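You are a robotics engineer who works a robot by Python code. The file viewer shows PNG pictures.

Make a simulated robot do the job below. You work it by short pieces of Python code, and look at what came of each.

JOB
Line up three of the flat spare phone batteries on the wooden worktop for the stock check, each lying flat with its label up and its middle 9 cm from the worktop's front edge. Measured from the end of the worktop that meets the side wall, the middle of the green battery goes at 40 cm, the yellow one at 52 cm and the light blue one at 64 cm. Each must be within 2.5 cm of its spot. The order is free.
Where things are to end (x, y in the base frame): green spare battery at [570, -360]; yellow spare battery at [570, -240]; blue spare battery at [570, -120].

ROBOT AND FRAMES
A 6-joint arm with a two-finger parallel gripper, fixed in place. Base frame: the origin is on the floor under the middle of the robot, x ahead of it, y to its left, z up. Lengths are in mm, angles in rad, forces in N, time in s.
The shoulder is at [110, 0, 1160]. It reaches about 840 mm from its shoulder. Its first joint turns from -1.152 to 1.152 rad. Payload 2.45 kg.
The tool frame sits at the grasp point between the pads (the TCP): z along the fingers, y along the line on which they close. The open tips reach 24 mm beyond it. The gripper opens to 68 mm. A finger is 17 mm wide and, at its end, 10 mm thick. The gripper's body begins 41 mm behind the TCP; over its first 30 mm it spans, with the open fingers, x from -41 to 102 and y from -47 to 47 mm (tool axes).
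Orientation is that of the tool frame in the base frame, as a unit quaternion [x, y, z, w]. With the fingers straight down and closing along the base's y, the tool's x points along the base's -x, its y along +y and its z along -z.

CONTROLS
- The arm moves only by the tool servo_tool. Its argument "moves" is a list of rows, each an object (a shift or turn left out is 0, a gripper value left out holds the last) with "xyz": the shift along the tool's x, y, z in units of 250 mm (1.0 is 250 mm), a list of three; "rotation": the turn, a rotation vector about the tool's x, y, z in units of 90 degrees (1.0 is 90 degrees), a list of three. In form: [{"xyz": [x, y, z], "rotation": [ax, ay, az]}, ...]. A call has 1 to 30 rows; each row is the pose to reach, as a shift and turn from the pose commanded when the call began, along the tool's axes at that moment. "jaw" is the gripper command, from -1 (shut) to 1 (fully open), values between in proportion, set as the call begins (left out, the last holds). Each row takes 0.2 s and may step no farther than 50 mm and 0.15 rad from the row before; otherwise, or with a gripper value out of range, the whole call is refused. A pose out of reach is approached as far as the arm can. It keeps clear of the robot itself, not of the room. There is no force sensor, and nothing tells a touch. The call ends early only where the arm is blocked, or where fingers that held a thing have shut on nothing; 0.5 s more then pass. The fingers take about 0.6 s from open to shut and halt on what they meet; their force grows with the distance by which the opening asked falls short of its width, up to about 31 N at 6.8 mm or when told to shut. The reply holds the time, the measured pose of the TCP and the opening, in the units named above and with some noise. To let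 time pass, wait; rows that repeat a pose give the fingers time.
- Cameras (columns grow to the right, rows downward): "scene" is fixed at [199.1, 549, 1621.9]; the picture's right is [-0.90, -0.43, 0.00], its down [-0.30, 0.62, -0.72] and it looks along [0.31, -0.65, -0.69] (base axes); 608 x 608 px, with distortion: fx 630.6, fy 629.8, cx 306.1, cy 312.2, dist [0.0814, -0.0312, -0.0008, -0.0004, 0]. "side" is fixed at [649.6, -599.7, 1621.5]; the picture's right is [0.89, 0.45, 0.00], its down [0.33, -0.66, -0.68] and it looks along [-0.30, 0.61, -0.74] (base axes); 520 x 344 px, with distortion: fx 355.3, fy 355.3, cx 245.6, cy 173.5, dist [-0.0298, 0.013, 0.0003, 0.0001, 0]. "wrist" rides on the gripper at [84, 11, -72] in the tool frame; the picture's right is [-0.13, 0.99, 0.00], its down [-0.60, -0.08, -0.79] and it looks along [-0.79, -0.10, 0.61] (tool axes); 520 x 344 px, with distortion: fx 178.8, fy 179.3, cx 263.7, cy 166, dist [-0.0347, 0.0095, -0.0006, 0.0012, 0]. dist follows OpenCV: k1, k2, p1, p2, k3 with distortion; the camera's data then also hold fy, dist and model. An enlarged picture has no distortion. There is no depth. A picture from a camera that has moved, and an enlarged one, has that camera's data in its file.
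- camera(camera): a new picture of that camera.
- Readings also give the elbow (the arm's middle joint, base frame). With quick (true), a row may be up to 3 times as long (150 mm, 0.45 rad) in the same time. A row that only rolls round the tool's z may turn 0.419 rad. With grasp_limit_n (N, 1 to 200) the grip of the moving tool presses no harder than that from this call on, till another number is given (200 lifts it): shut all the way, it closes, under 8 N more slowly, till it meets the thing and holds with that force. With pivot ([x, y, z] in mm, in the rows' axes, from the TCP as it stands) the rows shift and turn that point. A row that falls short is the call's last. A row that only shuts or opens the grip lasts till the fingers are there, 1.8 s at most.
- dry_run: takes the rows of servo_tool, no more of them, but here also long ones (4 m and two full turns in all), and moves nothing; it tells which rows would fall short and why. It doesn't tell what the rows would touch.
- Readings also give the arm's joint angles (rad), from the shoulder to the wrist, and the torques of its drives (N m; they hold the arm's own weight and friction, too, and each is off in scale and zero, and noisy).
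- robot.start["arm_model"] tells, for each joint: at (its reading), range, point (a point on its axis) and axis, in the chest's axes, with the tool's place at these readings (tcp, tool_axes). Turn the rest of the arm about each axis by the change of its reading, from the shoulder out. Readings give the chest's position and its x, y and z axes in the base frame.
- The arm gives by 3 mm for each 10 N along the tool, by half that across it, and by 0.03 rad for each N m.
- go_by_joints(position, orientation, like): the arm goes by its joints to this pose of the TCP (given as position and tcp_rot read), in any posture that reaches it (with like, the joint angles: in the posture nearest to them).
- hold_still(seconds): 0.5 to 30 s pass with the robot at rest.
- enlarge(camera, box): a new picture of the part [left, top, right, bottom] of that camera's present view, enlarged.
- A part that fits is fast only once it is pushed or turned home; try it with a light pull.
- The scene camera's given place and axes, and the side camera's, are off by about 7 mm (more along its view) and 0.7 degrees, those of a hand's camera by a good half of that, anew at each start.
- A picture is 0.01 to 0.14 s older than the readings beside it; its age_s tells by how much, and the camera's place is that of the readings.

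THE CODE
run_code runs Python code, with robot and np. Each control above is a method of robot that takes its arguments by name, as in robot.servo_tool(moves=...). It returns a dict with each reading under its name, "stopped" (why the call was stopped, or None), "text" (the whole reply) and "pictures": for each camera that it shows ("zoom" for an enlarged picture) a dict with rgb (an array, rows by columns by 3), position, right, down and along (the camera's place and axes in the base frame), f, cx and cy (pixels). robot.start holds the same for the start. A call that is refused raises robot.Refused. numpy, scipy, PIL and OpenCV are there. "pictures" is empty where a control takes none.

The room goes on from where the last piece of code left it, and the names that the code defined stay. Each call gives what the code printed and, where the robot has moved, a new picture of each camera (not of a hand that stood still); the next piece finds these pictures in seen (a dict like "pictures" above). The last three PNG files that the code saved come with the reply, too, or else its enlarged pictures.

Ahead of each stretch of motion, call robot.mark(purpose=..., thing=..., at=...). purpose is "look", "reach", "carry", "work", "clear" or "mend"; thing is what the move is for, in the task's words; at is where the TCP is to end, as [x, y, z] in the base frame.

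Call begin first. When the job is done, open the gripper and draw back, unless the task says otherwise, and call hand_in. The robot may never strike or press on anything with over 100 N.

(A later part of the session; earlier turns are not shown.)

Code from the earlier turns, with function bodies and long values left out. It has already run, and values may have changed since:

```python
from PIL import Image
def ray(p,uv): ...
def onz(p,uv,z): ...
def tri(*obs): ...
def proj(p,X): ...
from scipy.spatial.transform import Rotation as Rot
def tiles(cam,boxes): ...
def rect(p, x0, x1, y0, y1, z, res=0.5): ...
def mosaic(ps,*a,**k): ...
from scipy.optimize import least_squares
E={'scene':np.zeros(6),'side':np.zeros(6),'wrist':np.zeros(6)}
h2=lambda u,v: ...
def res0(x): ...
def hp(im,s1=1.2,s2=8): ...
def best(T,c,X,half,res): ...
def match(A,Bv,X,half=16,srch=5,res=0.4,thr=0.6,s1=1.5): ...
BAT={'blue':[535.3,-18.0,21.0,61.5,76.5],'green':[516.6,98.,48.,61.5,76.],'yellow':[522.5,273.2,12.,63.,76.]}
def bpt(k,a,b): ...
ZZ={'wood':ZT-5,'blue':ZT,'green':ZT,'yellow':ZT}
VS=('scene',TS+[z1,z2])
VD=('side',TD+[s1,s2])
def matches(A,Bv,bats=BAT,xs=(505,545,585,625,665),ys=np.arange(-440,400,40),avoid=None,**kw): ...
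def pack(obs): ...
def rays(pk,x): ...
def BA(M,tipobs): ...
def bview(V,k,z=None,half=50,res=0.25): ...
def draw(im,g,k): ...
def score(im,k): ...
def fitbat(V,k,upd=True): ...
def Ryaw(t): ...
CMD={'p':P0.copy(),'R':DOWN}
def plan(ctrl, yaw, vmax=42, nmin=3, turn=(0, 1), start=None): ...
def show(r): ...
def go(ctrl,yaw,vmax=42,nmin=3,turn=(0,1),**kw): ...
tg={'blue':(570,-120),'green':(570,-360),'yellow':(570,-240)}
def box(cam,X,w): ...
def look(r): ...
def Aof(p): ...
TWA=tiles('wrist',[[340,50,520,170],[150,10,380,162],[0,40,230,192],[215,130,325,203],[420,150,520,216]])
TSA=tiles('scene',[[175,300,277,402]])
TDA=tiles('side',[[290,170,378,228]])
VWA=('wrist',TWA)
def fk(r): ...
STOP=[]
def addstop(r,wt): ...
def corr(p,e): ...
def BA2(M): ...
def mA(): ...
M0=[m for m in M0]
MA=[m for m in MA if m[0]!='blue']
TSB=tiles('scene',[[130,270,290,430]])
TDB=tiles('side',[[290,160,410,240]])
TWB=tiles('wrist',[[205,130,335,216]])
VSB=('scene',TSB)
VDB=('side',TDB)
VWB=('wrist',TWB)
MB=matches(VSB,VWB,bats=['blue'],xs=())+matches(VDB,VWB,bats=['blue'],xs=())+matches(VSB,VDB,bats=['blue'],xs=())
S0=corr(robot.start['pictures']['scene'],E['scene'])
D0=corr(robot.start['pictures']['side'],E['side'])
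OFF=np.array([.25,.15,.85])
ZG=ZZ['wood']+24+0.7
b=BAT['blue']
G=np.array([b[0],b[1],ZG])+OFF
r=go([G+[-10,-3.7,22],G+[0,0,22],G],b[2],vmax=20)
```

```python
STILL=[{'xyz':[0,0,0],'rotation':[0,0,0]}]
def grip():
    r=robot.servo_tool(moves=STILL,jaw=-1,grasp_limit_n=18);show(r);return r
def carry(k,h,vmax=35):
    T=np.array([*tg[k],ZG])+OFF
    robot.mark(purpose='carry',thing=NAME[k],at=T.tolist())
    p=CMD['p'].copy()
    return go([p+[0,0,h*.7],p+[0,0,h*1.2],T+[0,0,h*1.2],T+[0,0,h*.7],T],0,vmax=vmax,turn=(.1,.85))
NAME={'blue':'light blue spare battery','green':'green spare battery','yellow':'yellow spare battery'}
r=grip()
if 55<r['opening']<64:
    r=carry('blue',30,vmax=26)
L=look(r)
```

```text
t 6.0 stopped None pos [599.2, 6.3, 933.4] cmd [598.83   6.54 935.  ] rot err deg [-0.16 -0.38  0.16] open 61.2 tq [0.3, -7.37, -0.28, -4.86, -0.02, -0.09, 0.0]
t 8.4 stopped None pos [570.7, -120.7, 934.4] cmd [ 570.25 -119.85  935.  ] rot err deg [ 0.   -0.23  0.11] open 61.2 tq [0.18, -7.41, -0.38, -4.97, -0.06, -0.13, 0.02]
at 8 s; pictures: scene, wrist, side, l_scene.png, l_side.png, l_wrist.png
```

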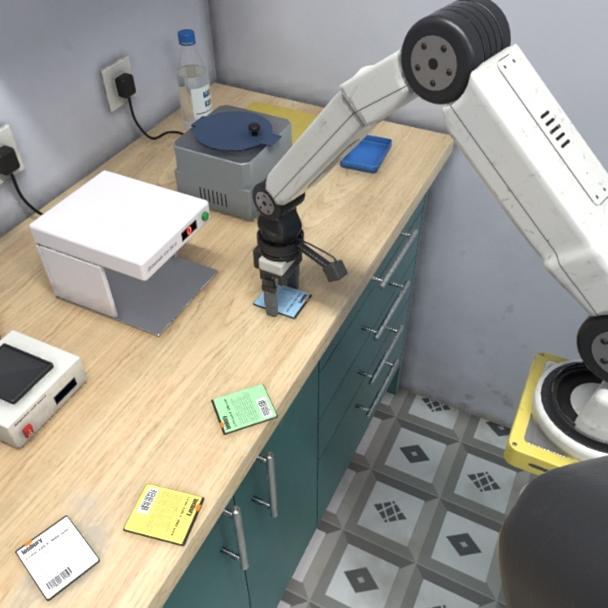

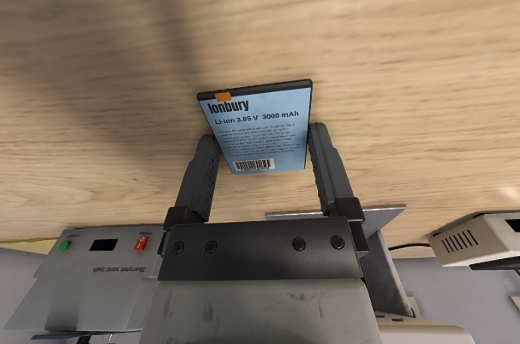

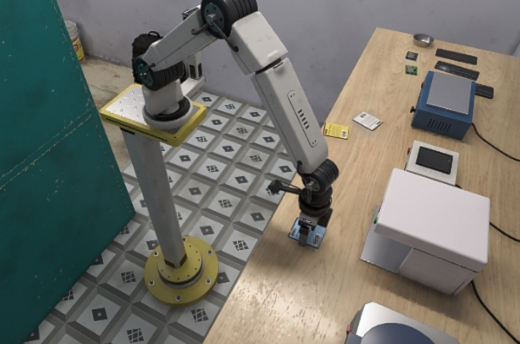

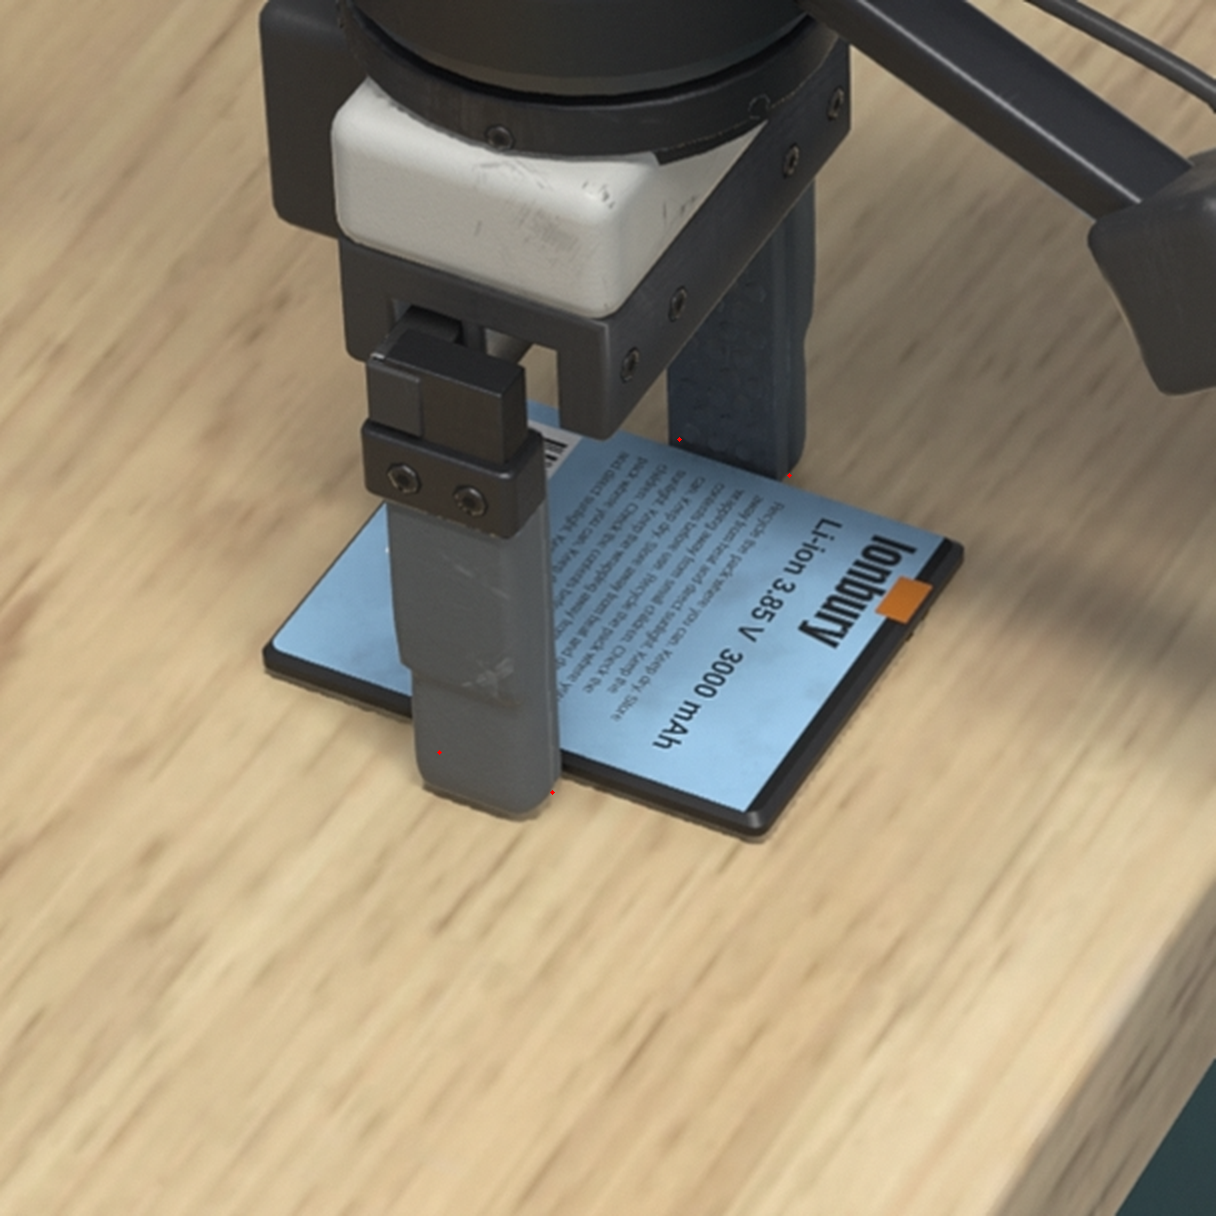

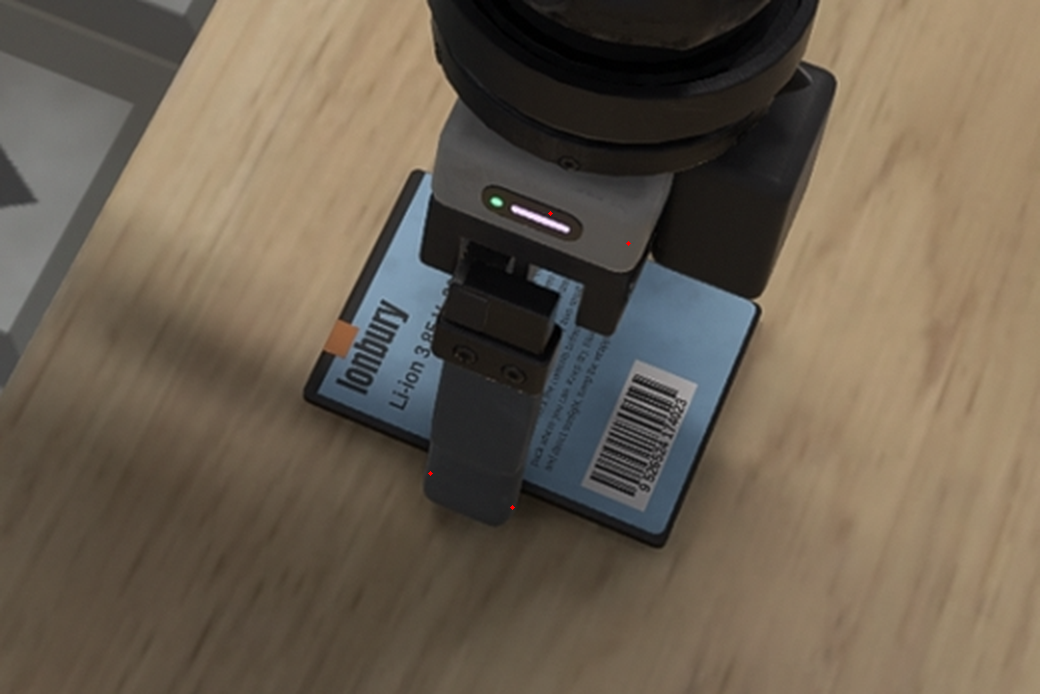

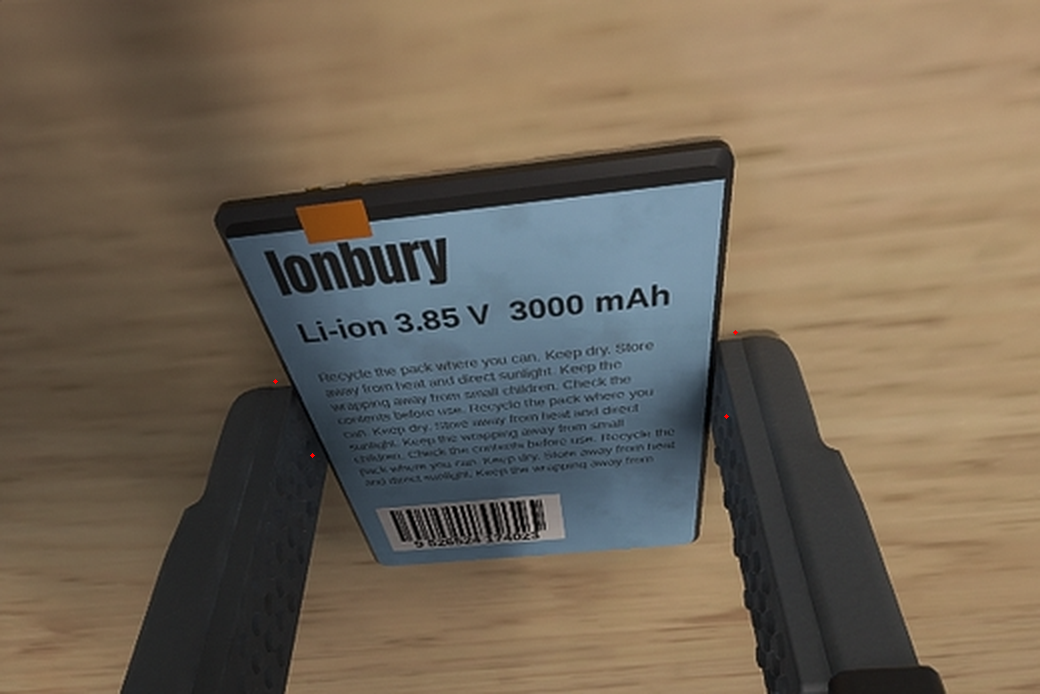

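```python
def release(k):
    robot.mark(purpose='clear',thing=NAME[k],at=CMD['p'].tolist())
    r=robot.servo_tool(moves=STILL,jaw=1);show(r);BAT[k][:3]=[*tg[k],0.];return r
def remeasure(k,cam='scene',upd=False):
    V=(cam,tiles(cam,[box(cam,np.r_[BAT[k][:2],ZZ[k]],130 if cam=='scene' else 88)]));return fitbat(V,k,upd)
def reach(k,h=45,hov=14):
    b=BAT[k];G=np.array([b[0],b[1],ZG])+OFF;p=CMD['p'].copy()
    robot.mark(purpose='reach',thing=NAME[k],at=G.tolist())
    ctrl=[p+[0,0,h*.8],p+[0,0,h*1.2],p+[0,0,h*1.2],G+[0,0,h*1.2],G+[0,0,h],G+[0,0,hov]]
    print(plan(ctrl,b[2],42,3,(.12,.92))[1][:5]-p)
    return go(ctrl,b[2],vmax=42,turn=(.12,.92))
def wristfit(r,k):
    T=tiles('wrist',[[170,60,350,200]]);addstop(r,T);S=STOP[-1];S['P']=S['Pm']
    o=fitbat(('wrist',T),k,False);STOP.pop()
    print('in tool frame',S['R'].inv().apply(np.r_[o[:2],ZZ[k]]-S['P']),'P',S['P'])
remeasure('green');print(BAT['green'])
r=release('blue')
if r['opening']>66:
    r=reach('green');wristfit(r,'green');remeasure('blue','side')
```

```text
green scene [517.05  94.69  48.16] label 60.2 72.17
[np.float64(517.2675263781512), np.float64(94.54584064423726), np.float64(48.02749438721274), 61, 75.5]
t 9.0 stopped None pos [570.7, -120.7, 934.5] cmd [ 570.25 -119.85  935.  ] rot err deg [ 0.   -0.23  0.11] open 68.0 tq [0.32, -7.26, -0.33, -4.71, -0.02, -0.03, 0.0]
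[[ 0.    0.    0.  ]
 [-0.    0.    4.62]
 [-0.06  0.23 18.18]
 [-1.89  7.68 37.61]
 [-8.15 33.14 46.85]]
t 11.7 stopped None pos [517.6, 95.3, 949.1] cmd [517.52  94.7  949.  ] rot err deg [ 0.04 -0.36  0.13] open 68.0 tq [0.49, -6.3, -0.33, -4.07, 0.03, -0.11, -0.03]
green wrist [507.1   83.79  47.72] label 57.68 41.13
in tool frame [15.81  0.69 35.67] P [517.93  95.09 949.21]
blue side [ 570.88 -120.65   -0.25] label 59.88 72.0
at 12 s; pictures: scene, wrist, side, 060_zoom.png, 063_zoom.png, 064_zoom.png
```

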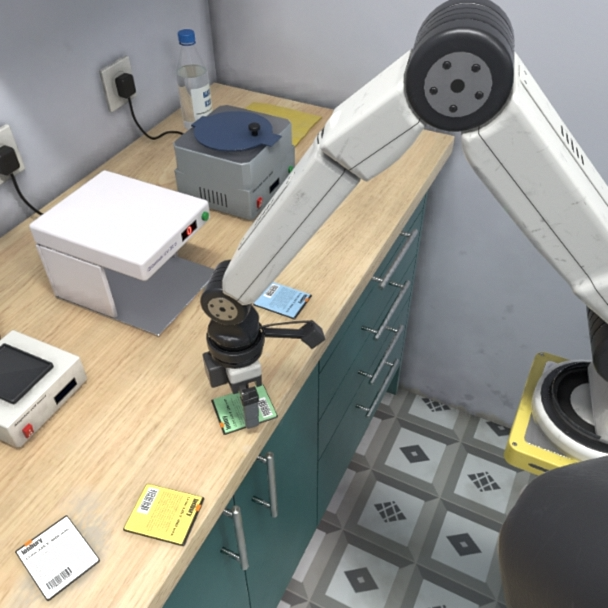

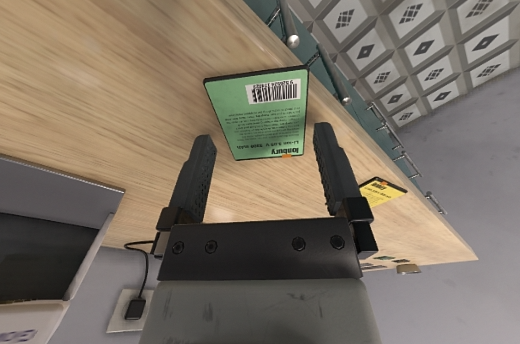

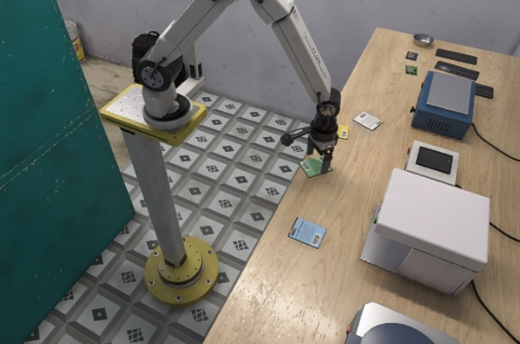

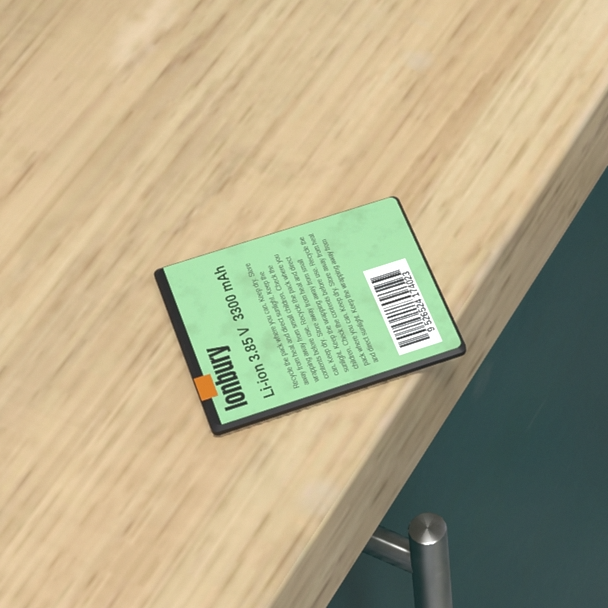

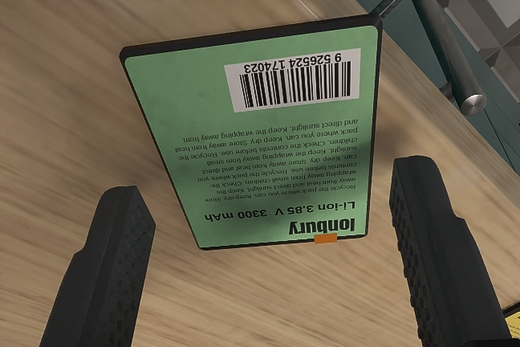

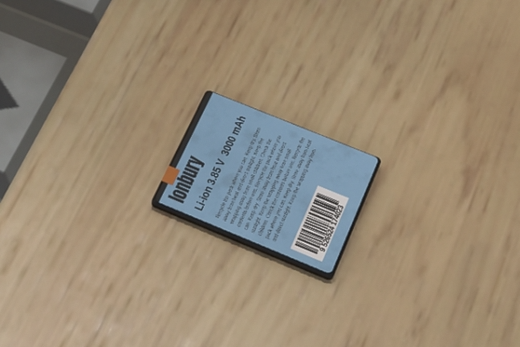

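```python
def locate(r,k,ref=None):
    T=tiles('wrist',[[170,55,350,195]]);addstop(r,T);S=STOP[-1];S['P']=S['Pm'];V=('wrist',T)
    M=matches(ref or VS,V,bats=[k],xs=())
    X=np.array([onz(corr(m[0][1],E['scene']),m[0][2],ZZ[k]) for _,m in M])
    def f(x):
        S['P']=S['Pm']+x[:3];S['R']=Rot.from_rotvec(x[3:])*S['Rm'];q=corr(T[0],None)
        return np.r_[(np.array([onz(q,m[1][2],ZZ[k]) for _,m in M])-X)[:,:2].ravel()/.15,x[:3]/1.,x[3:]/.003]
    s=least_squares(f,np.zeros(6),x_scale=[1,1,1,.003,.003,.003]);f(s.x)
    print(len(M),'cost',s.cost,'tcp seen',S['P'],'read',S['Pm'],'battery in tool frame',S['R'].inv().apply(np.r_[BAT[k][:2],ZZ[k]]-S['P']))
    Image.fromarray(draw(*bview(V,k),k)).save('b.png');STOP.pop()
locate(r,'green')
```

```text
5 cost 0.717615025667215 tcp seen [517.73  94.43 948.94] read [517.93  95.09 949.21] battery in tool frame [ 0.36  0.59 35.47]
at 12 s; pictures: b.png
```

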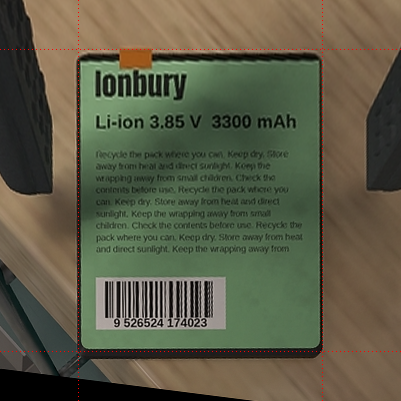

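```python
r=go([CMD['p']+[-.5,.3,-14.7]],CMD['R'])
OFF=np.array([0,.3,.4])
if r['stopped'] is None and r['position'][2]<935.4:
    r=grip()
    if 55<r['opening']<64:
        r=carry('green',45,vmax=42)
L=look(r)
```

```text
t 12.6 stopped None pos [517.2, 94.8, 934.8] cmd [517.02  95.   934.3 ] rot err deg [ 0.04 -0.36  0.13] open 68.0 tq [0.49, -6.41, -0.38, -4.11, 0.06, 0.01, -0.02]
t 13.4 stopped None pos [517.2, 94.8, 934.8] cmd [517.02  95.   934.3 ] rot err deg [ 0.04 -0.36  0.13] open 61.2 tq [0.0, -5.72, -0.3, -3.67, 0.0, -0.2, 0.03]
t 17.7 stopped None pos [569.2, -359.6, 935.2] cmd [ 570.   -359.7   934.55] rot err deg [ 0.   -0.11 -0.11] open 61.2 tq [-0.14, -9.5, -0.27, -6.21, -0.01, -0.16, 0.06]
at 18 s; pictures: scene, wrist, side, l_scene.png, l_side.png, l_wrist.png
```

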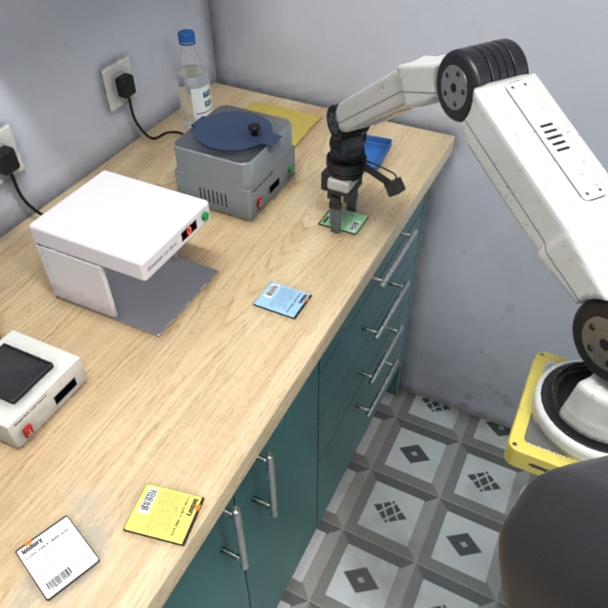

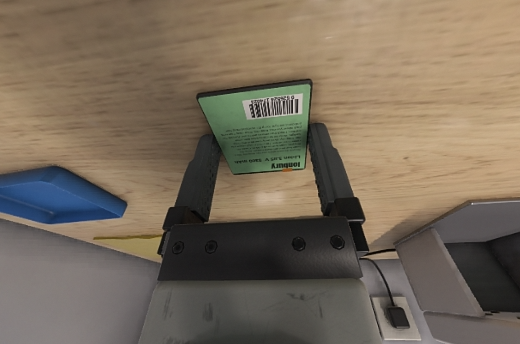

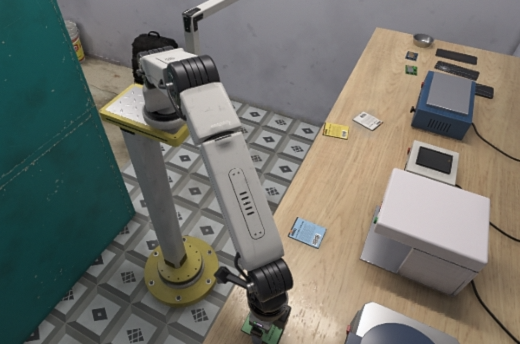

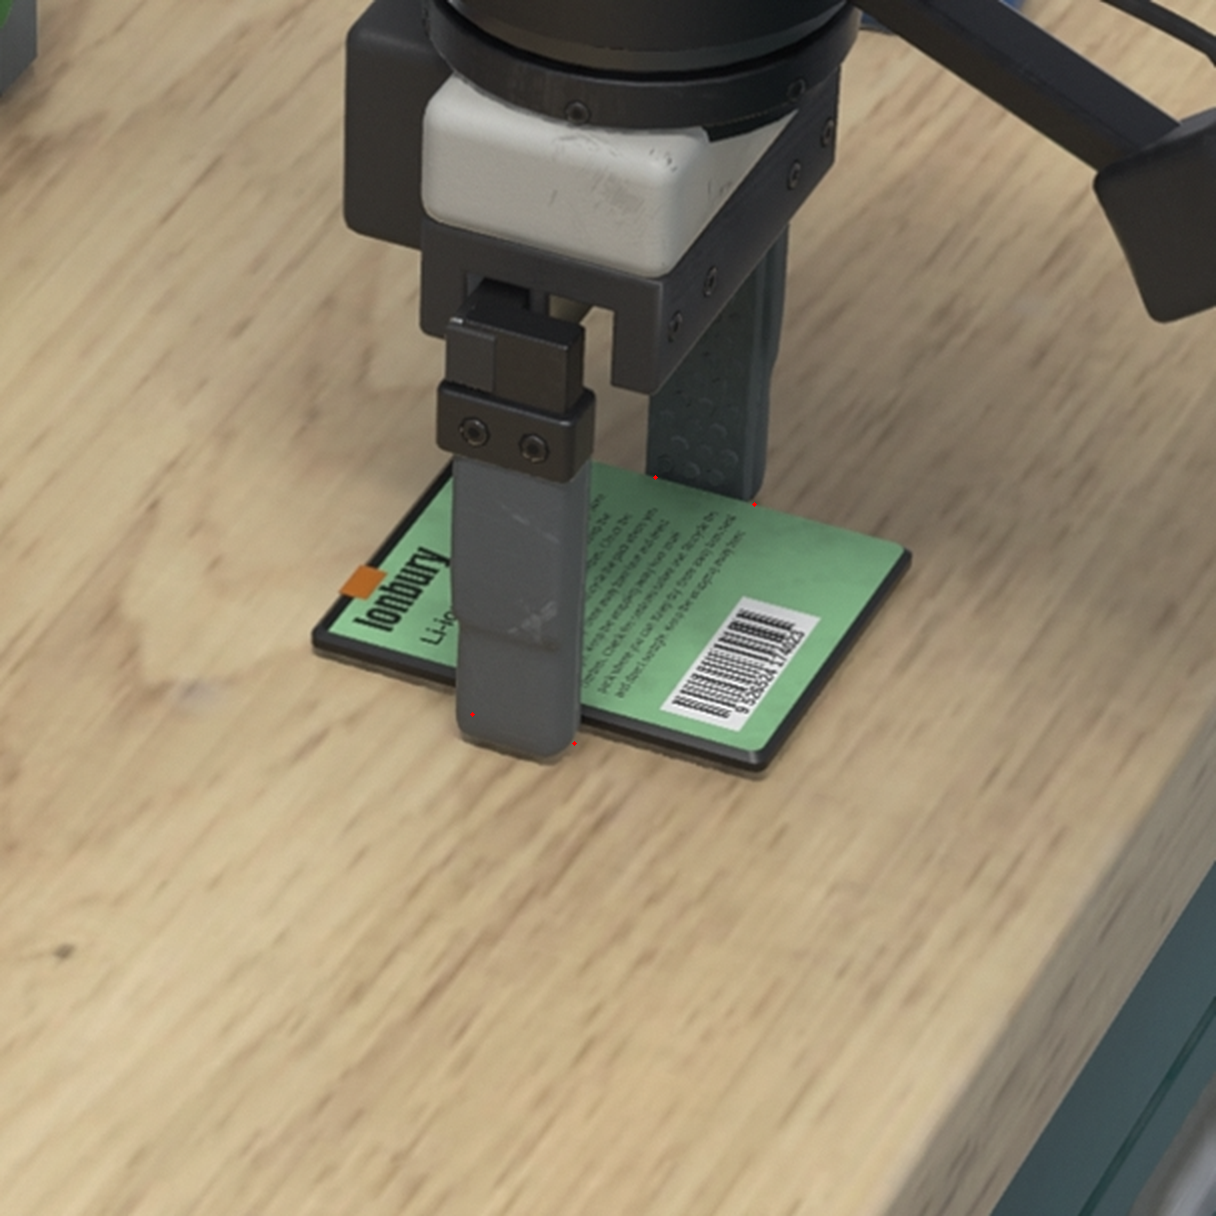

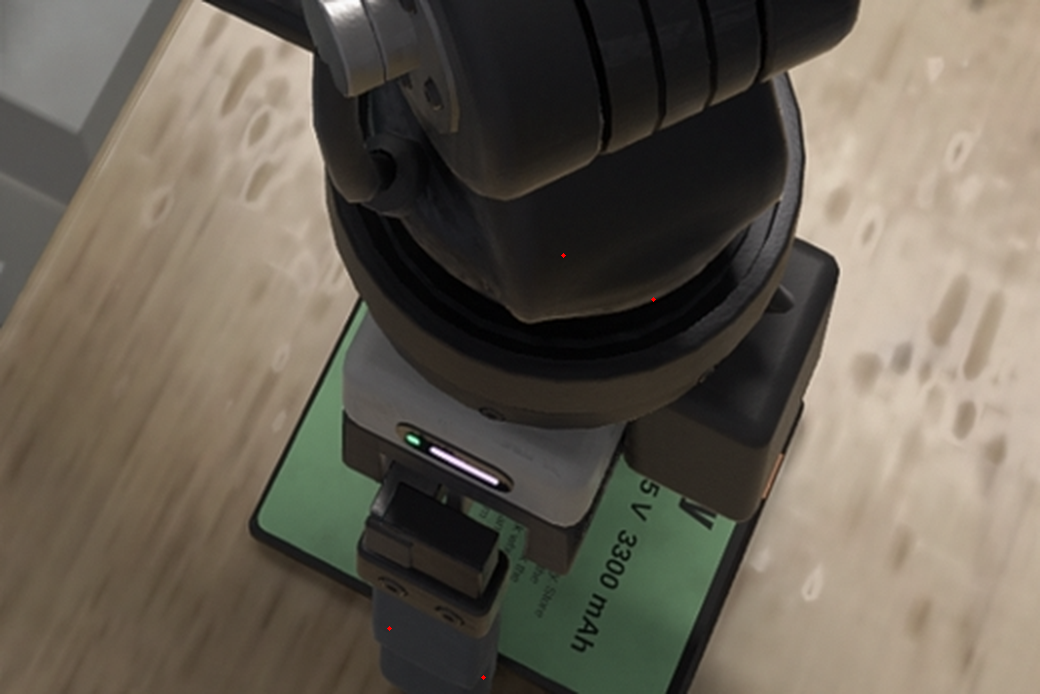

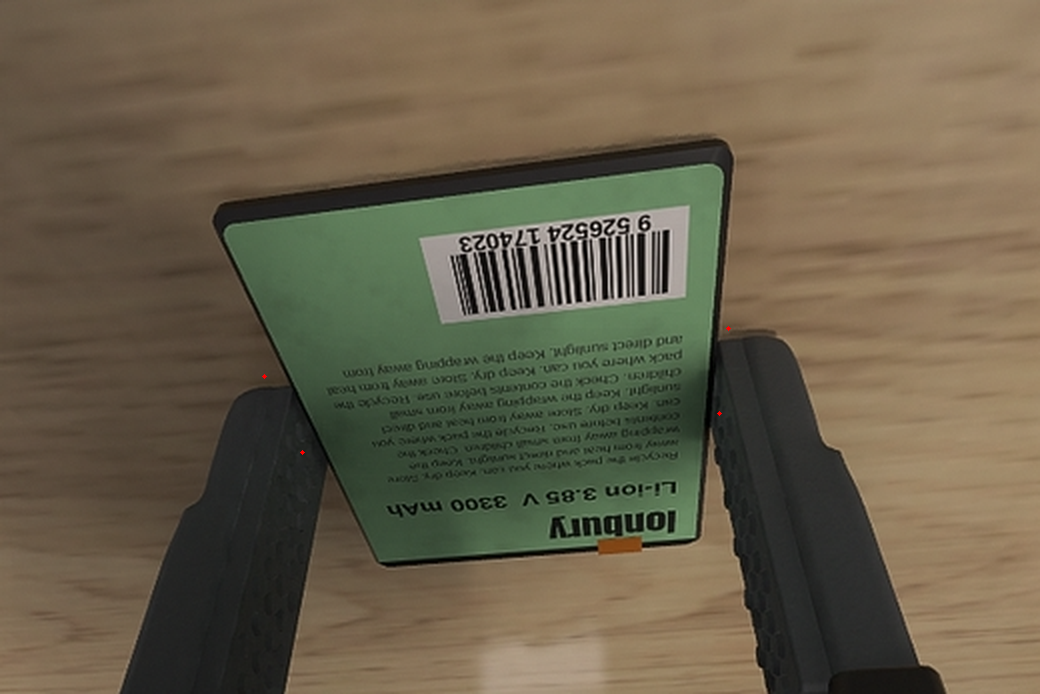

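```python
remeasure('yellow');print(BAT['yellow'])
r=release('green')
if r['opening']>66:
    r=reach('yellow');locate(r,'yellow');remeasure('green');remeasure('blue','side')
```

```text
yellow scene [523.15 267.51  10.88] label 59.75 71.75
[np.float64(523.1468910794304), np.float64(267.50858169645954), np.float64(10.877234707360254), 61, 75.5]
t 18.3 stopped None pos [570.1, -358.2, 935.3] cmd [ 570.   -359.7   934.55] rot err deg [ 0.   -0.23 -0.11] open 68.0 tq [0.38, -8.61, -0.24, -6.04, -0.02, -0.06, 0.01]
[[ 0.    0.    0.  ]
 [-0.    0.    2.64]
 [-0.    0.06 10.5 ]
 [-0.15  2.02 23.25]
 [-1.11 14.89 34.9 ]]
t 23.6 stopped None pos [523.0, 267.0, 947.6] cmd [523.15 267.81 948.55] rot err deg [-0.1  -0.12  0.02] open 68.0 tq [0.14, -7.31, -0.35, -5.27, 0.03, -0.13, 0.02]
6 cost 0.18610718226743497 tcp seen [523.21 267.74 947.44] read [523.15 267.72 947.84] battery in tool frame [ 0.16 -0.15 33.86]
Traceback (most recent call last):
  File "code20", line 5, in <module>
    r=reach('yellow');locate(r,'yellow');remeasure('green');remeasure('blue','side')
                                         ~~~~~~~~~^^^^^^^^^
  File "code17", line 6, in remeasure
    V=(cam,tiles(cam,[box(cam,np.r_[BAT[k][:2],ZZ[k]],130 if cam=='scene' else 88)]));return fitbat(V,k,upd)
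                                                                                             ~~~~~~^^^^^^^^^
  File "code8", line 8, in fitbat
    c=max(cv2.findContours(m,cv2.RETR_EXTERNAL,cv2.CHAIN_APPROX_NONE)[0],key=cv2.contourArea)
ValueError: max() iterable argument is empty
at 24 s; pictures: scene, wrist, side, b.png
```

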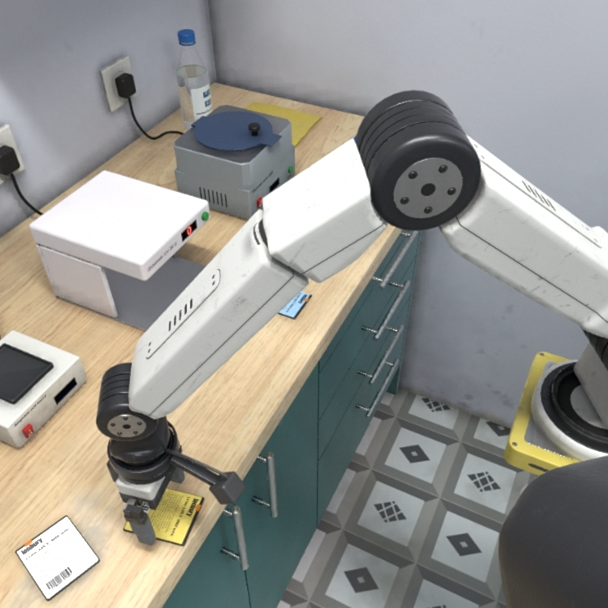

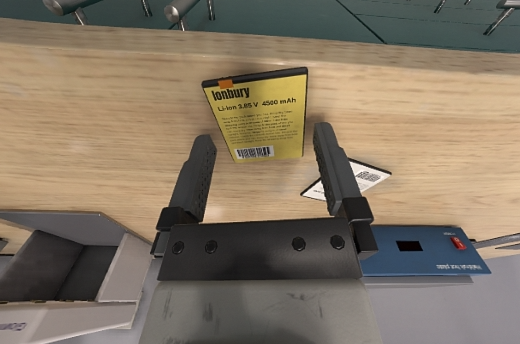

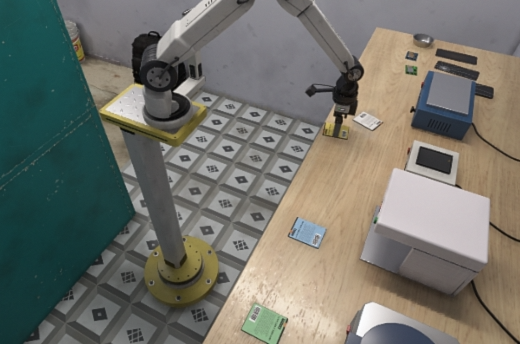

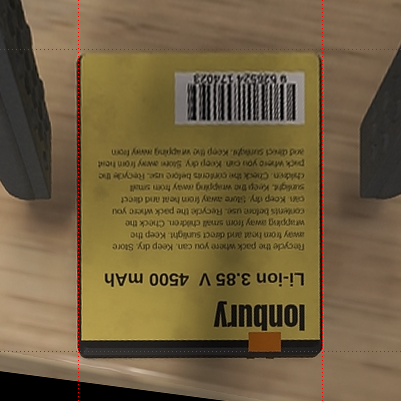

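```python
r=go([CMD['p']+[0,-.1,-13.2]],CMD['R'])
OFF=np.array([0,.3,.2])
if r['stopped'] is None and r['position'][2]<935.4:
    r=grip()
    if 55<r['opening']<64:
        r=carry('yellow',50,vmax=42)
L=look(r)
```

```text
t 24.7 stopped None pos [523.1, 267.6, 934.3] cmd [523.15 267.71 935.35] rot err deg [-0.1  -0.12  0.02] open 68.0 tq [0.06, -7.72, -0.26, -4.47, 0.0, -0.14, 0.02]
t 25.5 stopped None pos [523.1, 267.6, 934.4] cmd [523.15 267.71 935.35] rot err deg [-0.1  -0.12  0.02] open 61.5 tq [0.36, -7.39, -0.26, -5.13, -0.02, -0.04, 0.0]
t 30.0 stopped None pos [570.7, -239.2, 935.1] cmd [ 570.   -239.7   934.35] rot err deg [-0.23 -0.46  0.23] open 61.4 tq [-0.06, -7.18, -0.21, -4.64, -0.06, -0.1, 0.02]
at 30 s; pictures: scene, wrist, side, l_scene.png, l_side.png, l_wrist.png
```

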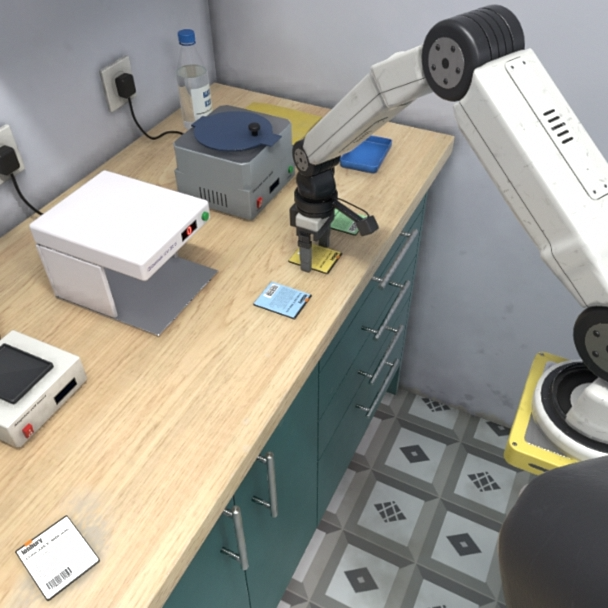

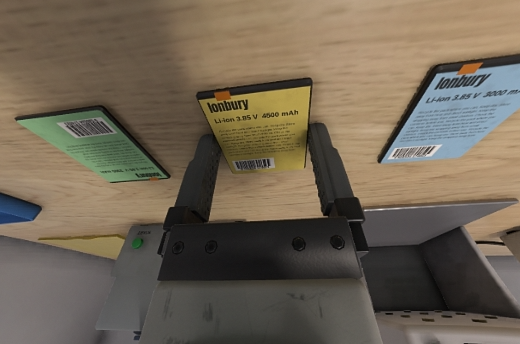

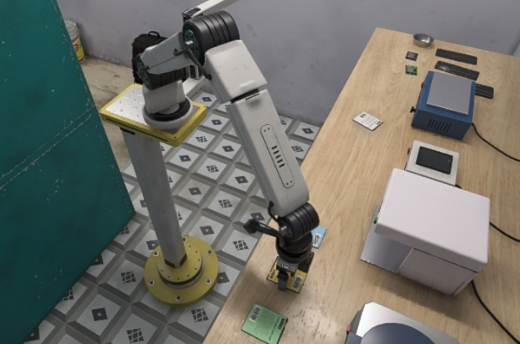

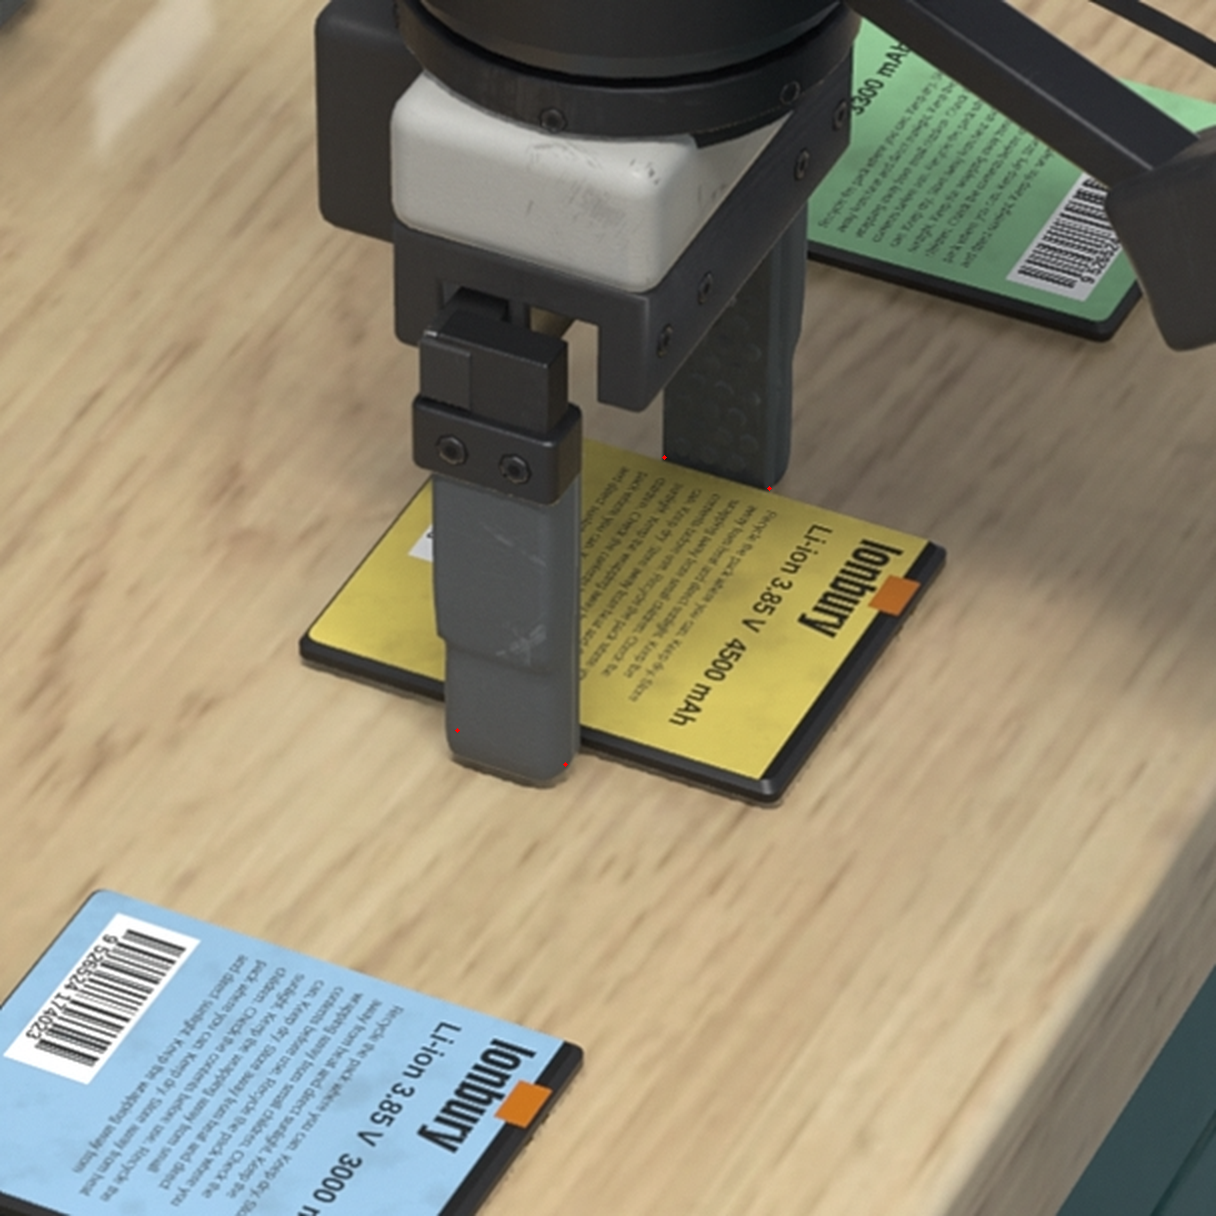

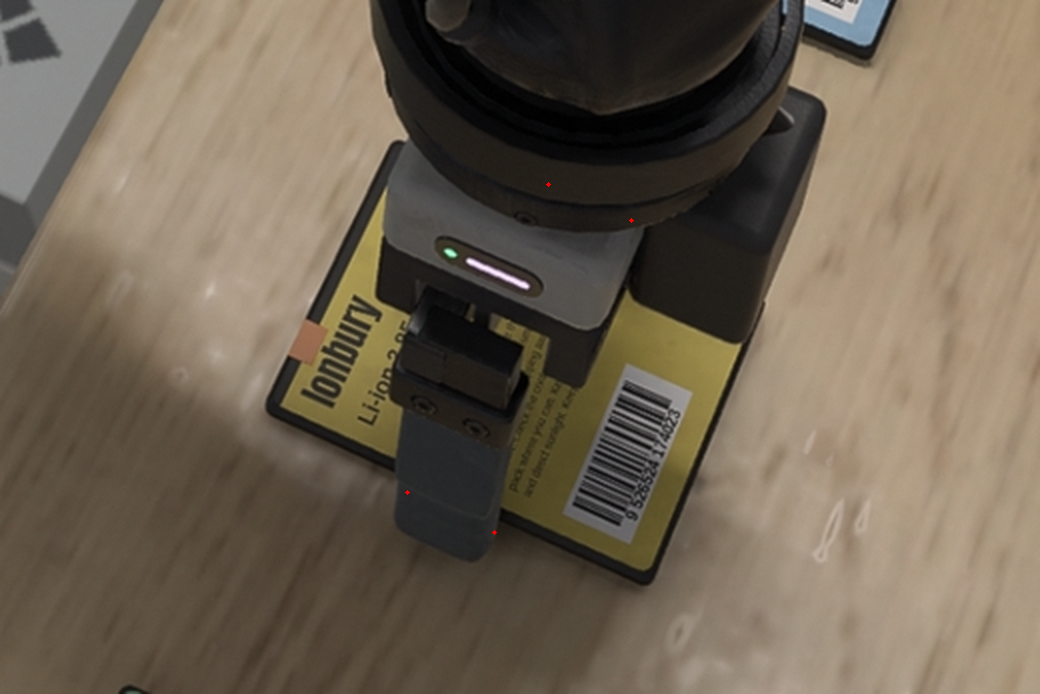

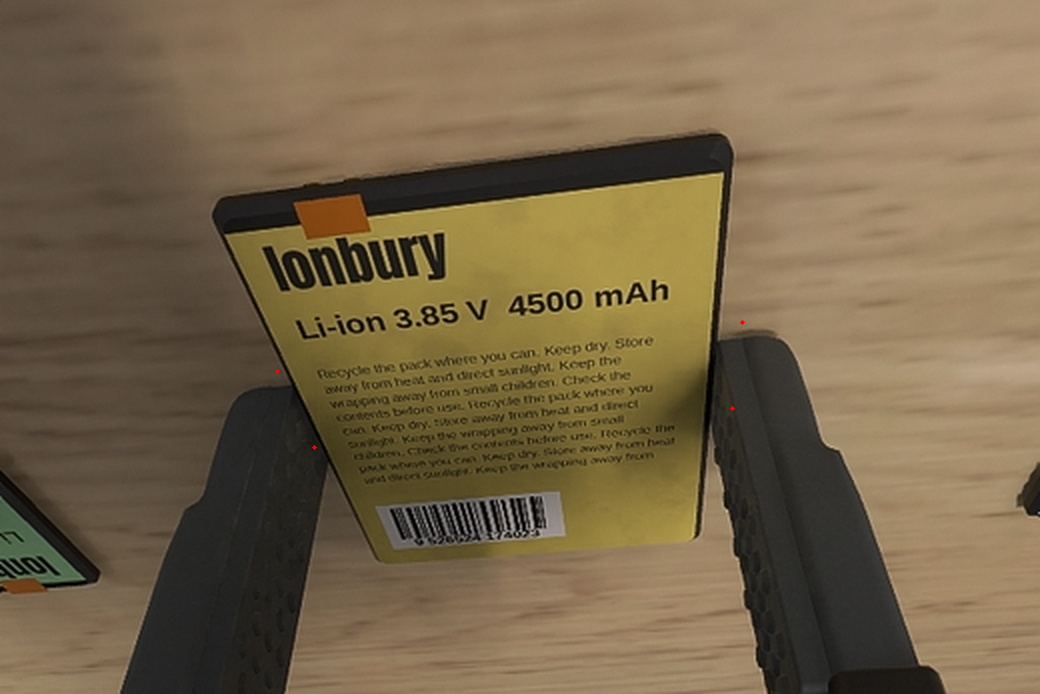

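```python
END=[470,-215,1080]
robot.mark(purpose='clear',thing=NAME['yellow'],at=END)
r=robot.servo_tool(moves=STILL,jaw=1);show(r);BAT['yellow'][:3]=[*tg['yellow'],0.]
if r['opening']>66:
    p=CMD['p'].copy();r=go([p+[0,0,50],p+[0,0,100],END],0)
for k in BAT:
    for c in('scene','side'):
        try: remeasure(k,c)
        except Exception as e: print(k,c,'hidden')
B=(460.,700.,-440.,-40.,ZZ['blue'])
Image.fromarray(np.vstack([rect(corr(robot.camera(camera=c)['pictures'][c],E[c]),*B,res=0.6)[0] for c in('scene','side')])).save('final.png')
```

```text
t 30.5 stopped None pos [571.0, -240.0, 934.5] cmd [ 570.   -239.7   934.35] rot err deg [-0.11 -0.34  0.23] open 68.0 tq [0.43, -8.11, -0.3, -4.96, 0.03, -0.11, 0.01]
t 32.6 stopped None pos [469.6, -214.7, 1079.9] cmd [ 470. -215. 1080.] rot err deg [-0.23 -0.46  0.23] open 68.0 tq [0.47, -5.63, -0.38, -5.45, -0.02, -0.01, 0.0]
blue scene [ 570.8  -120.11   -0.07] label 59.98 72.14
blue side [ 570.88 -120.65   -0.17] label 59.93 72.0
green scene [ 574.08 -357.64  -12.9 ] label 53.97 63.59
green side [ 570.08 -359.62    0.33] label 59.87 71.92
yellow scene [ 569.91 -240.17    0.18] label 59.91 71.91
yellow side [ 570.08 -240.31    0.19] label 59.13 71.08
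at 33 s; pictures: scene, wrist, side, final.png
```

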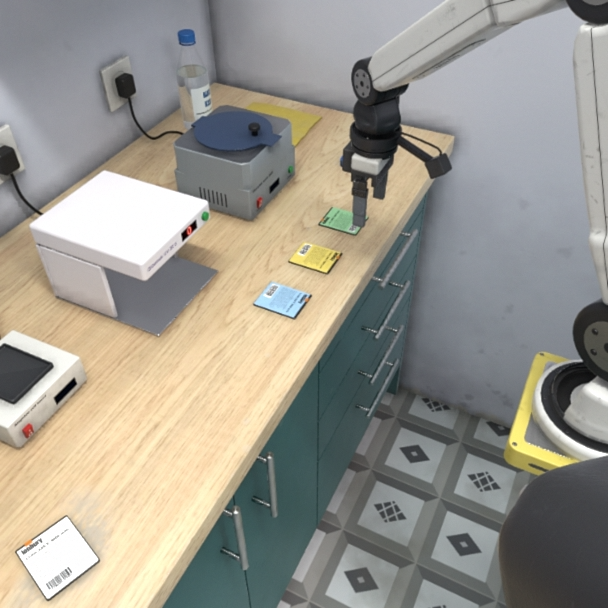

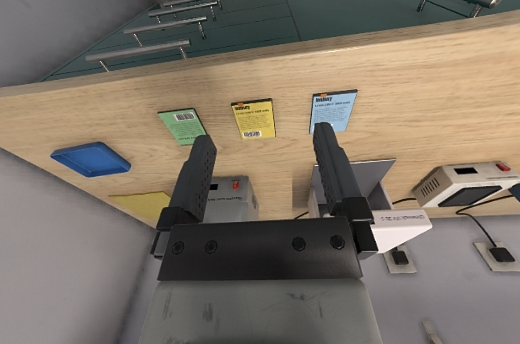

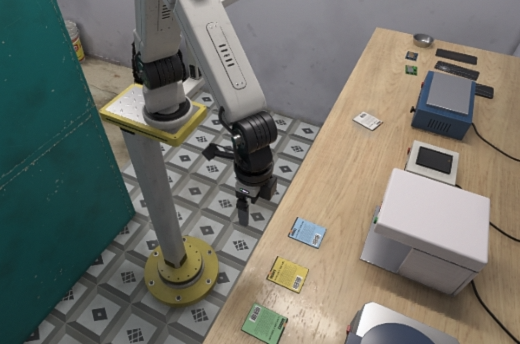

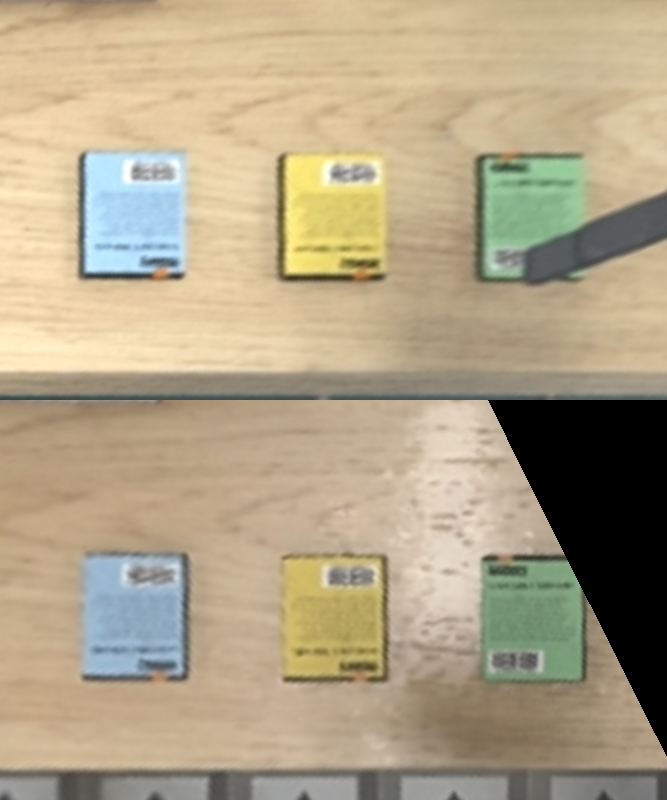

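Request:
hand_in()

```text
Handed in.
```

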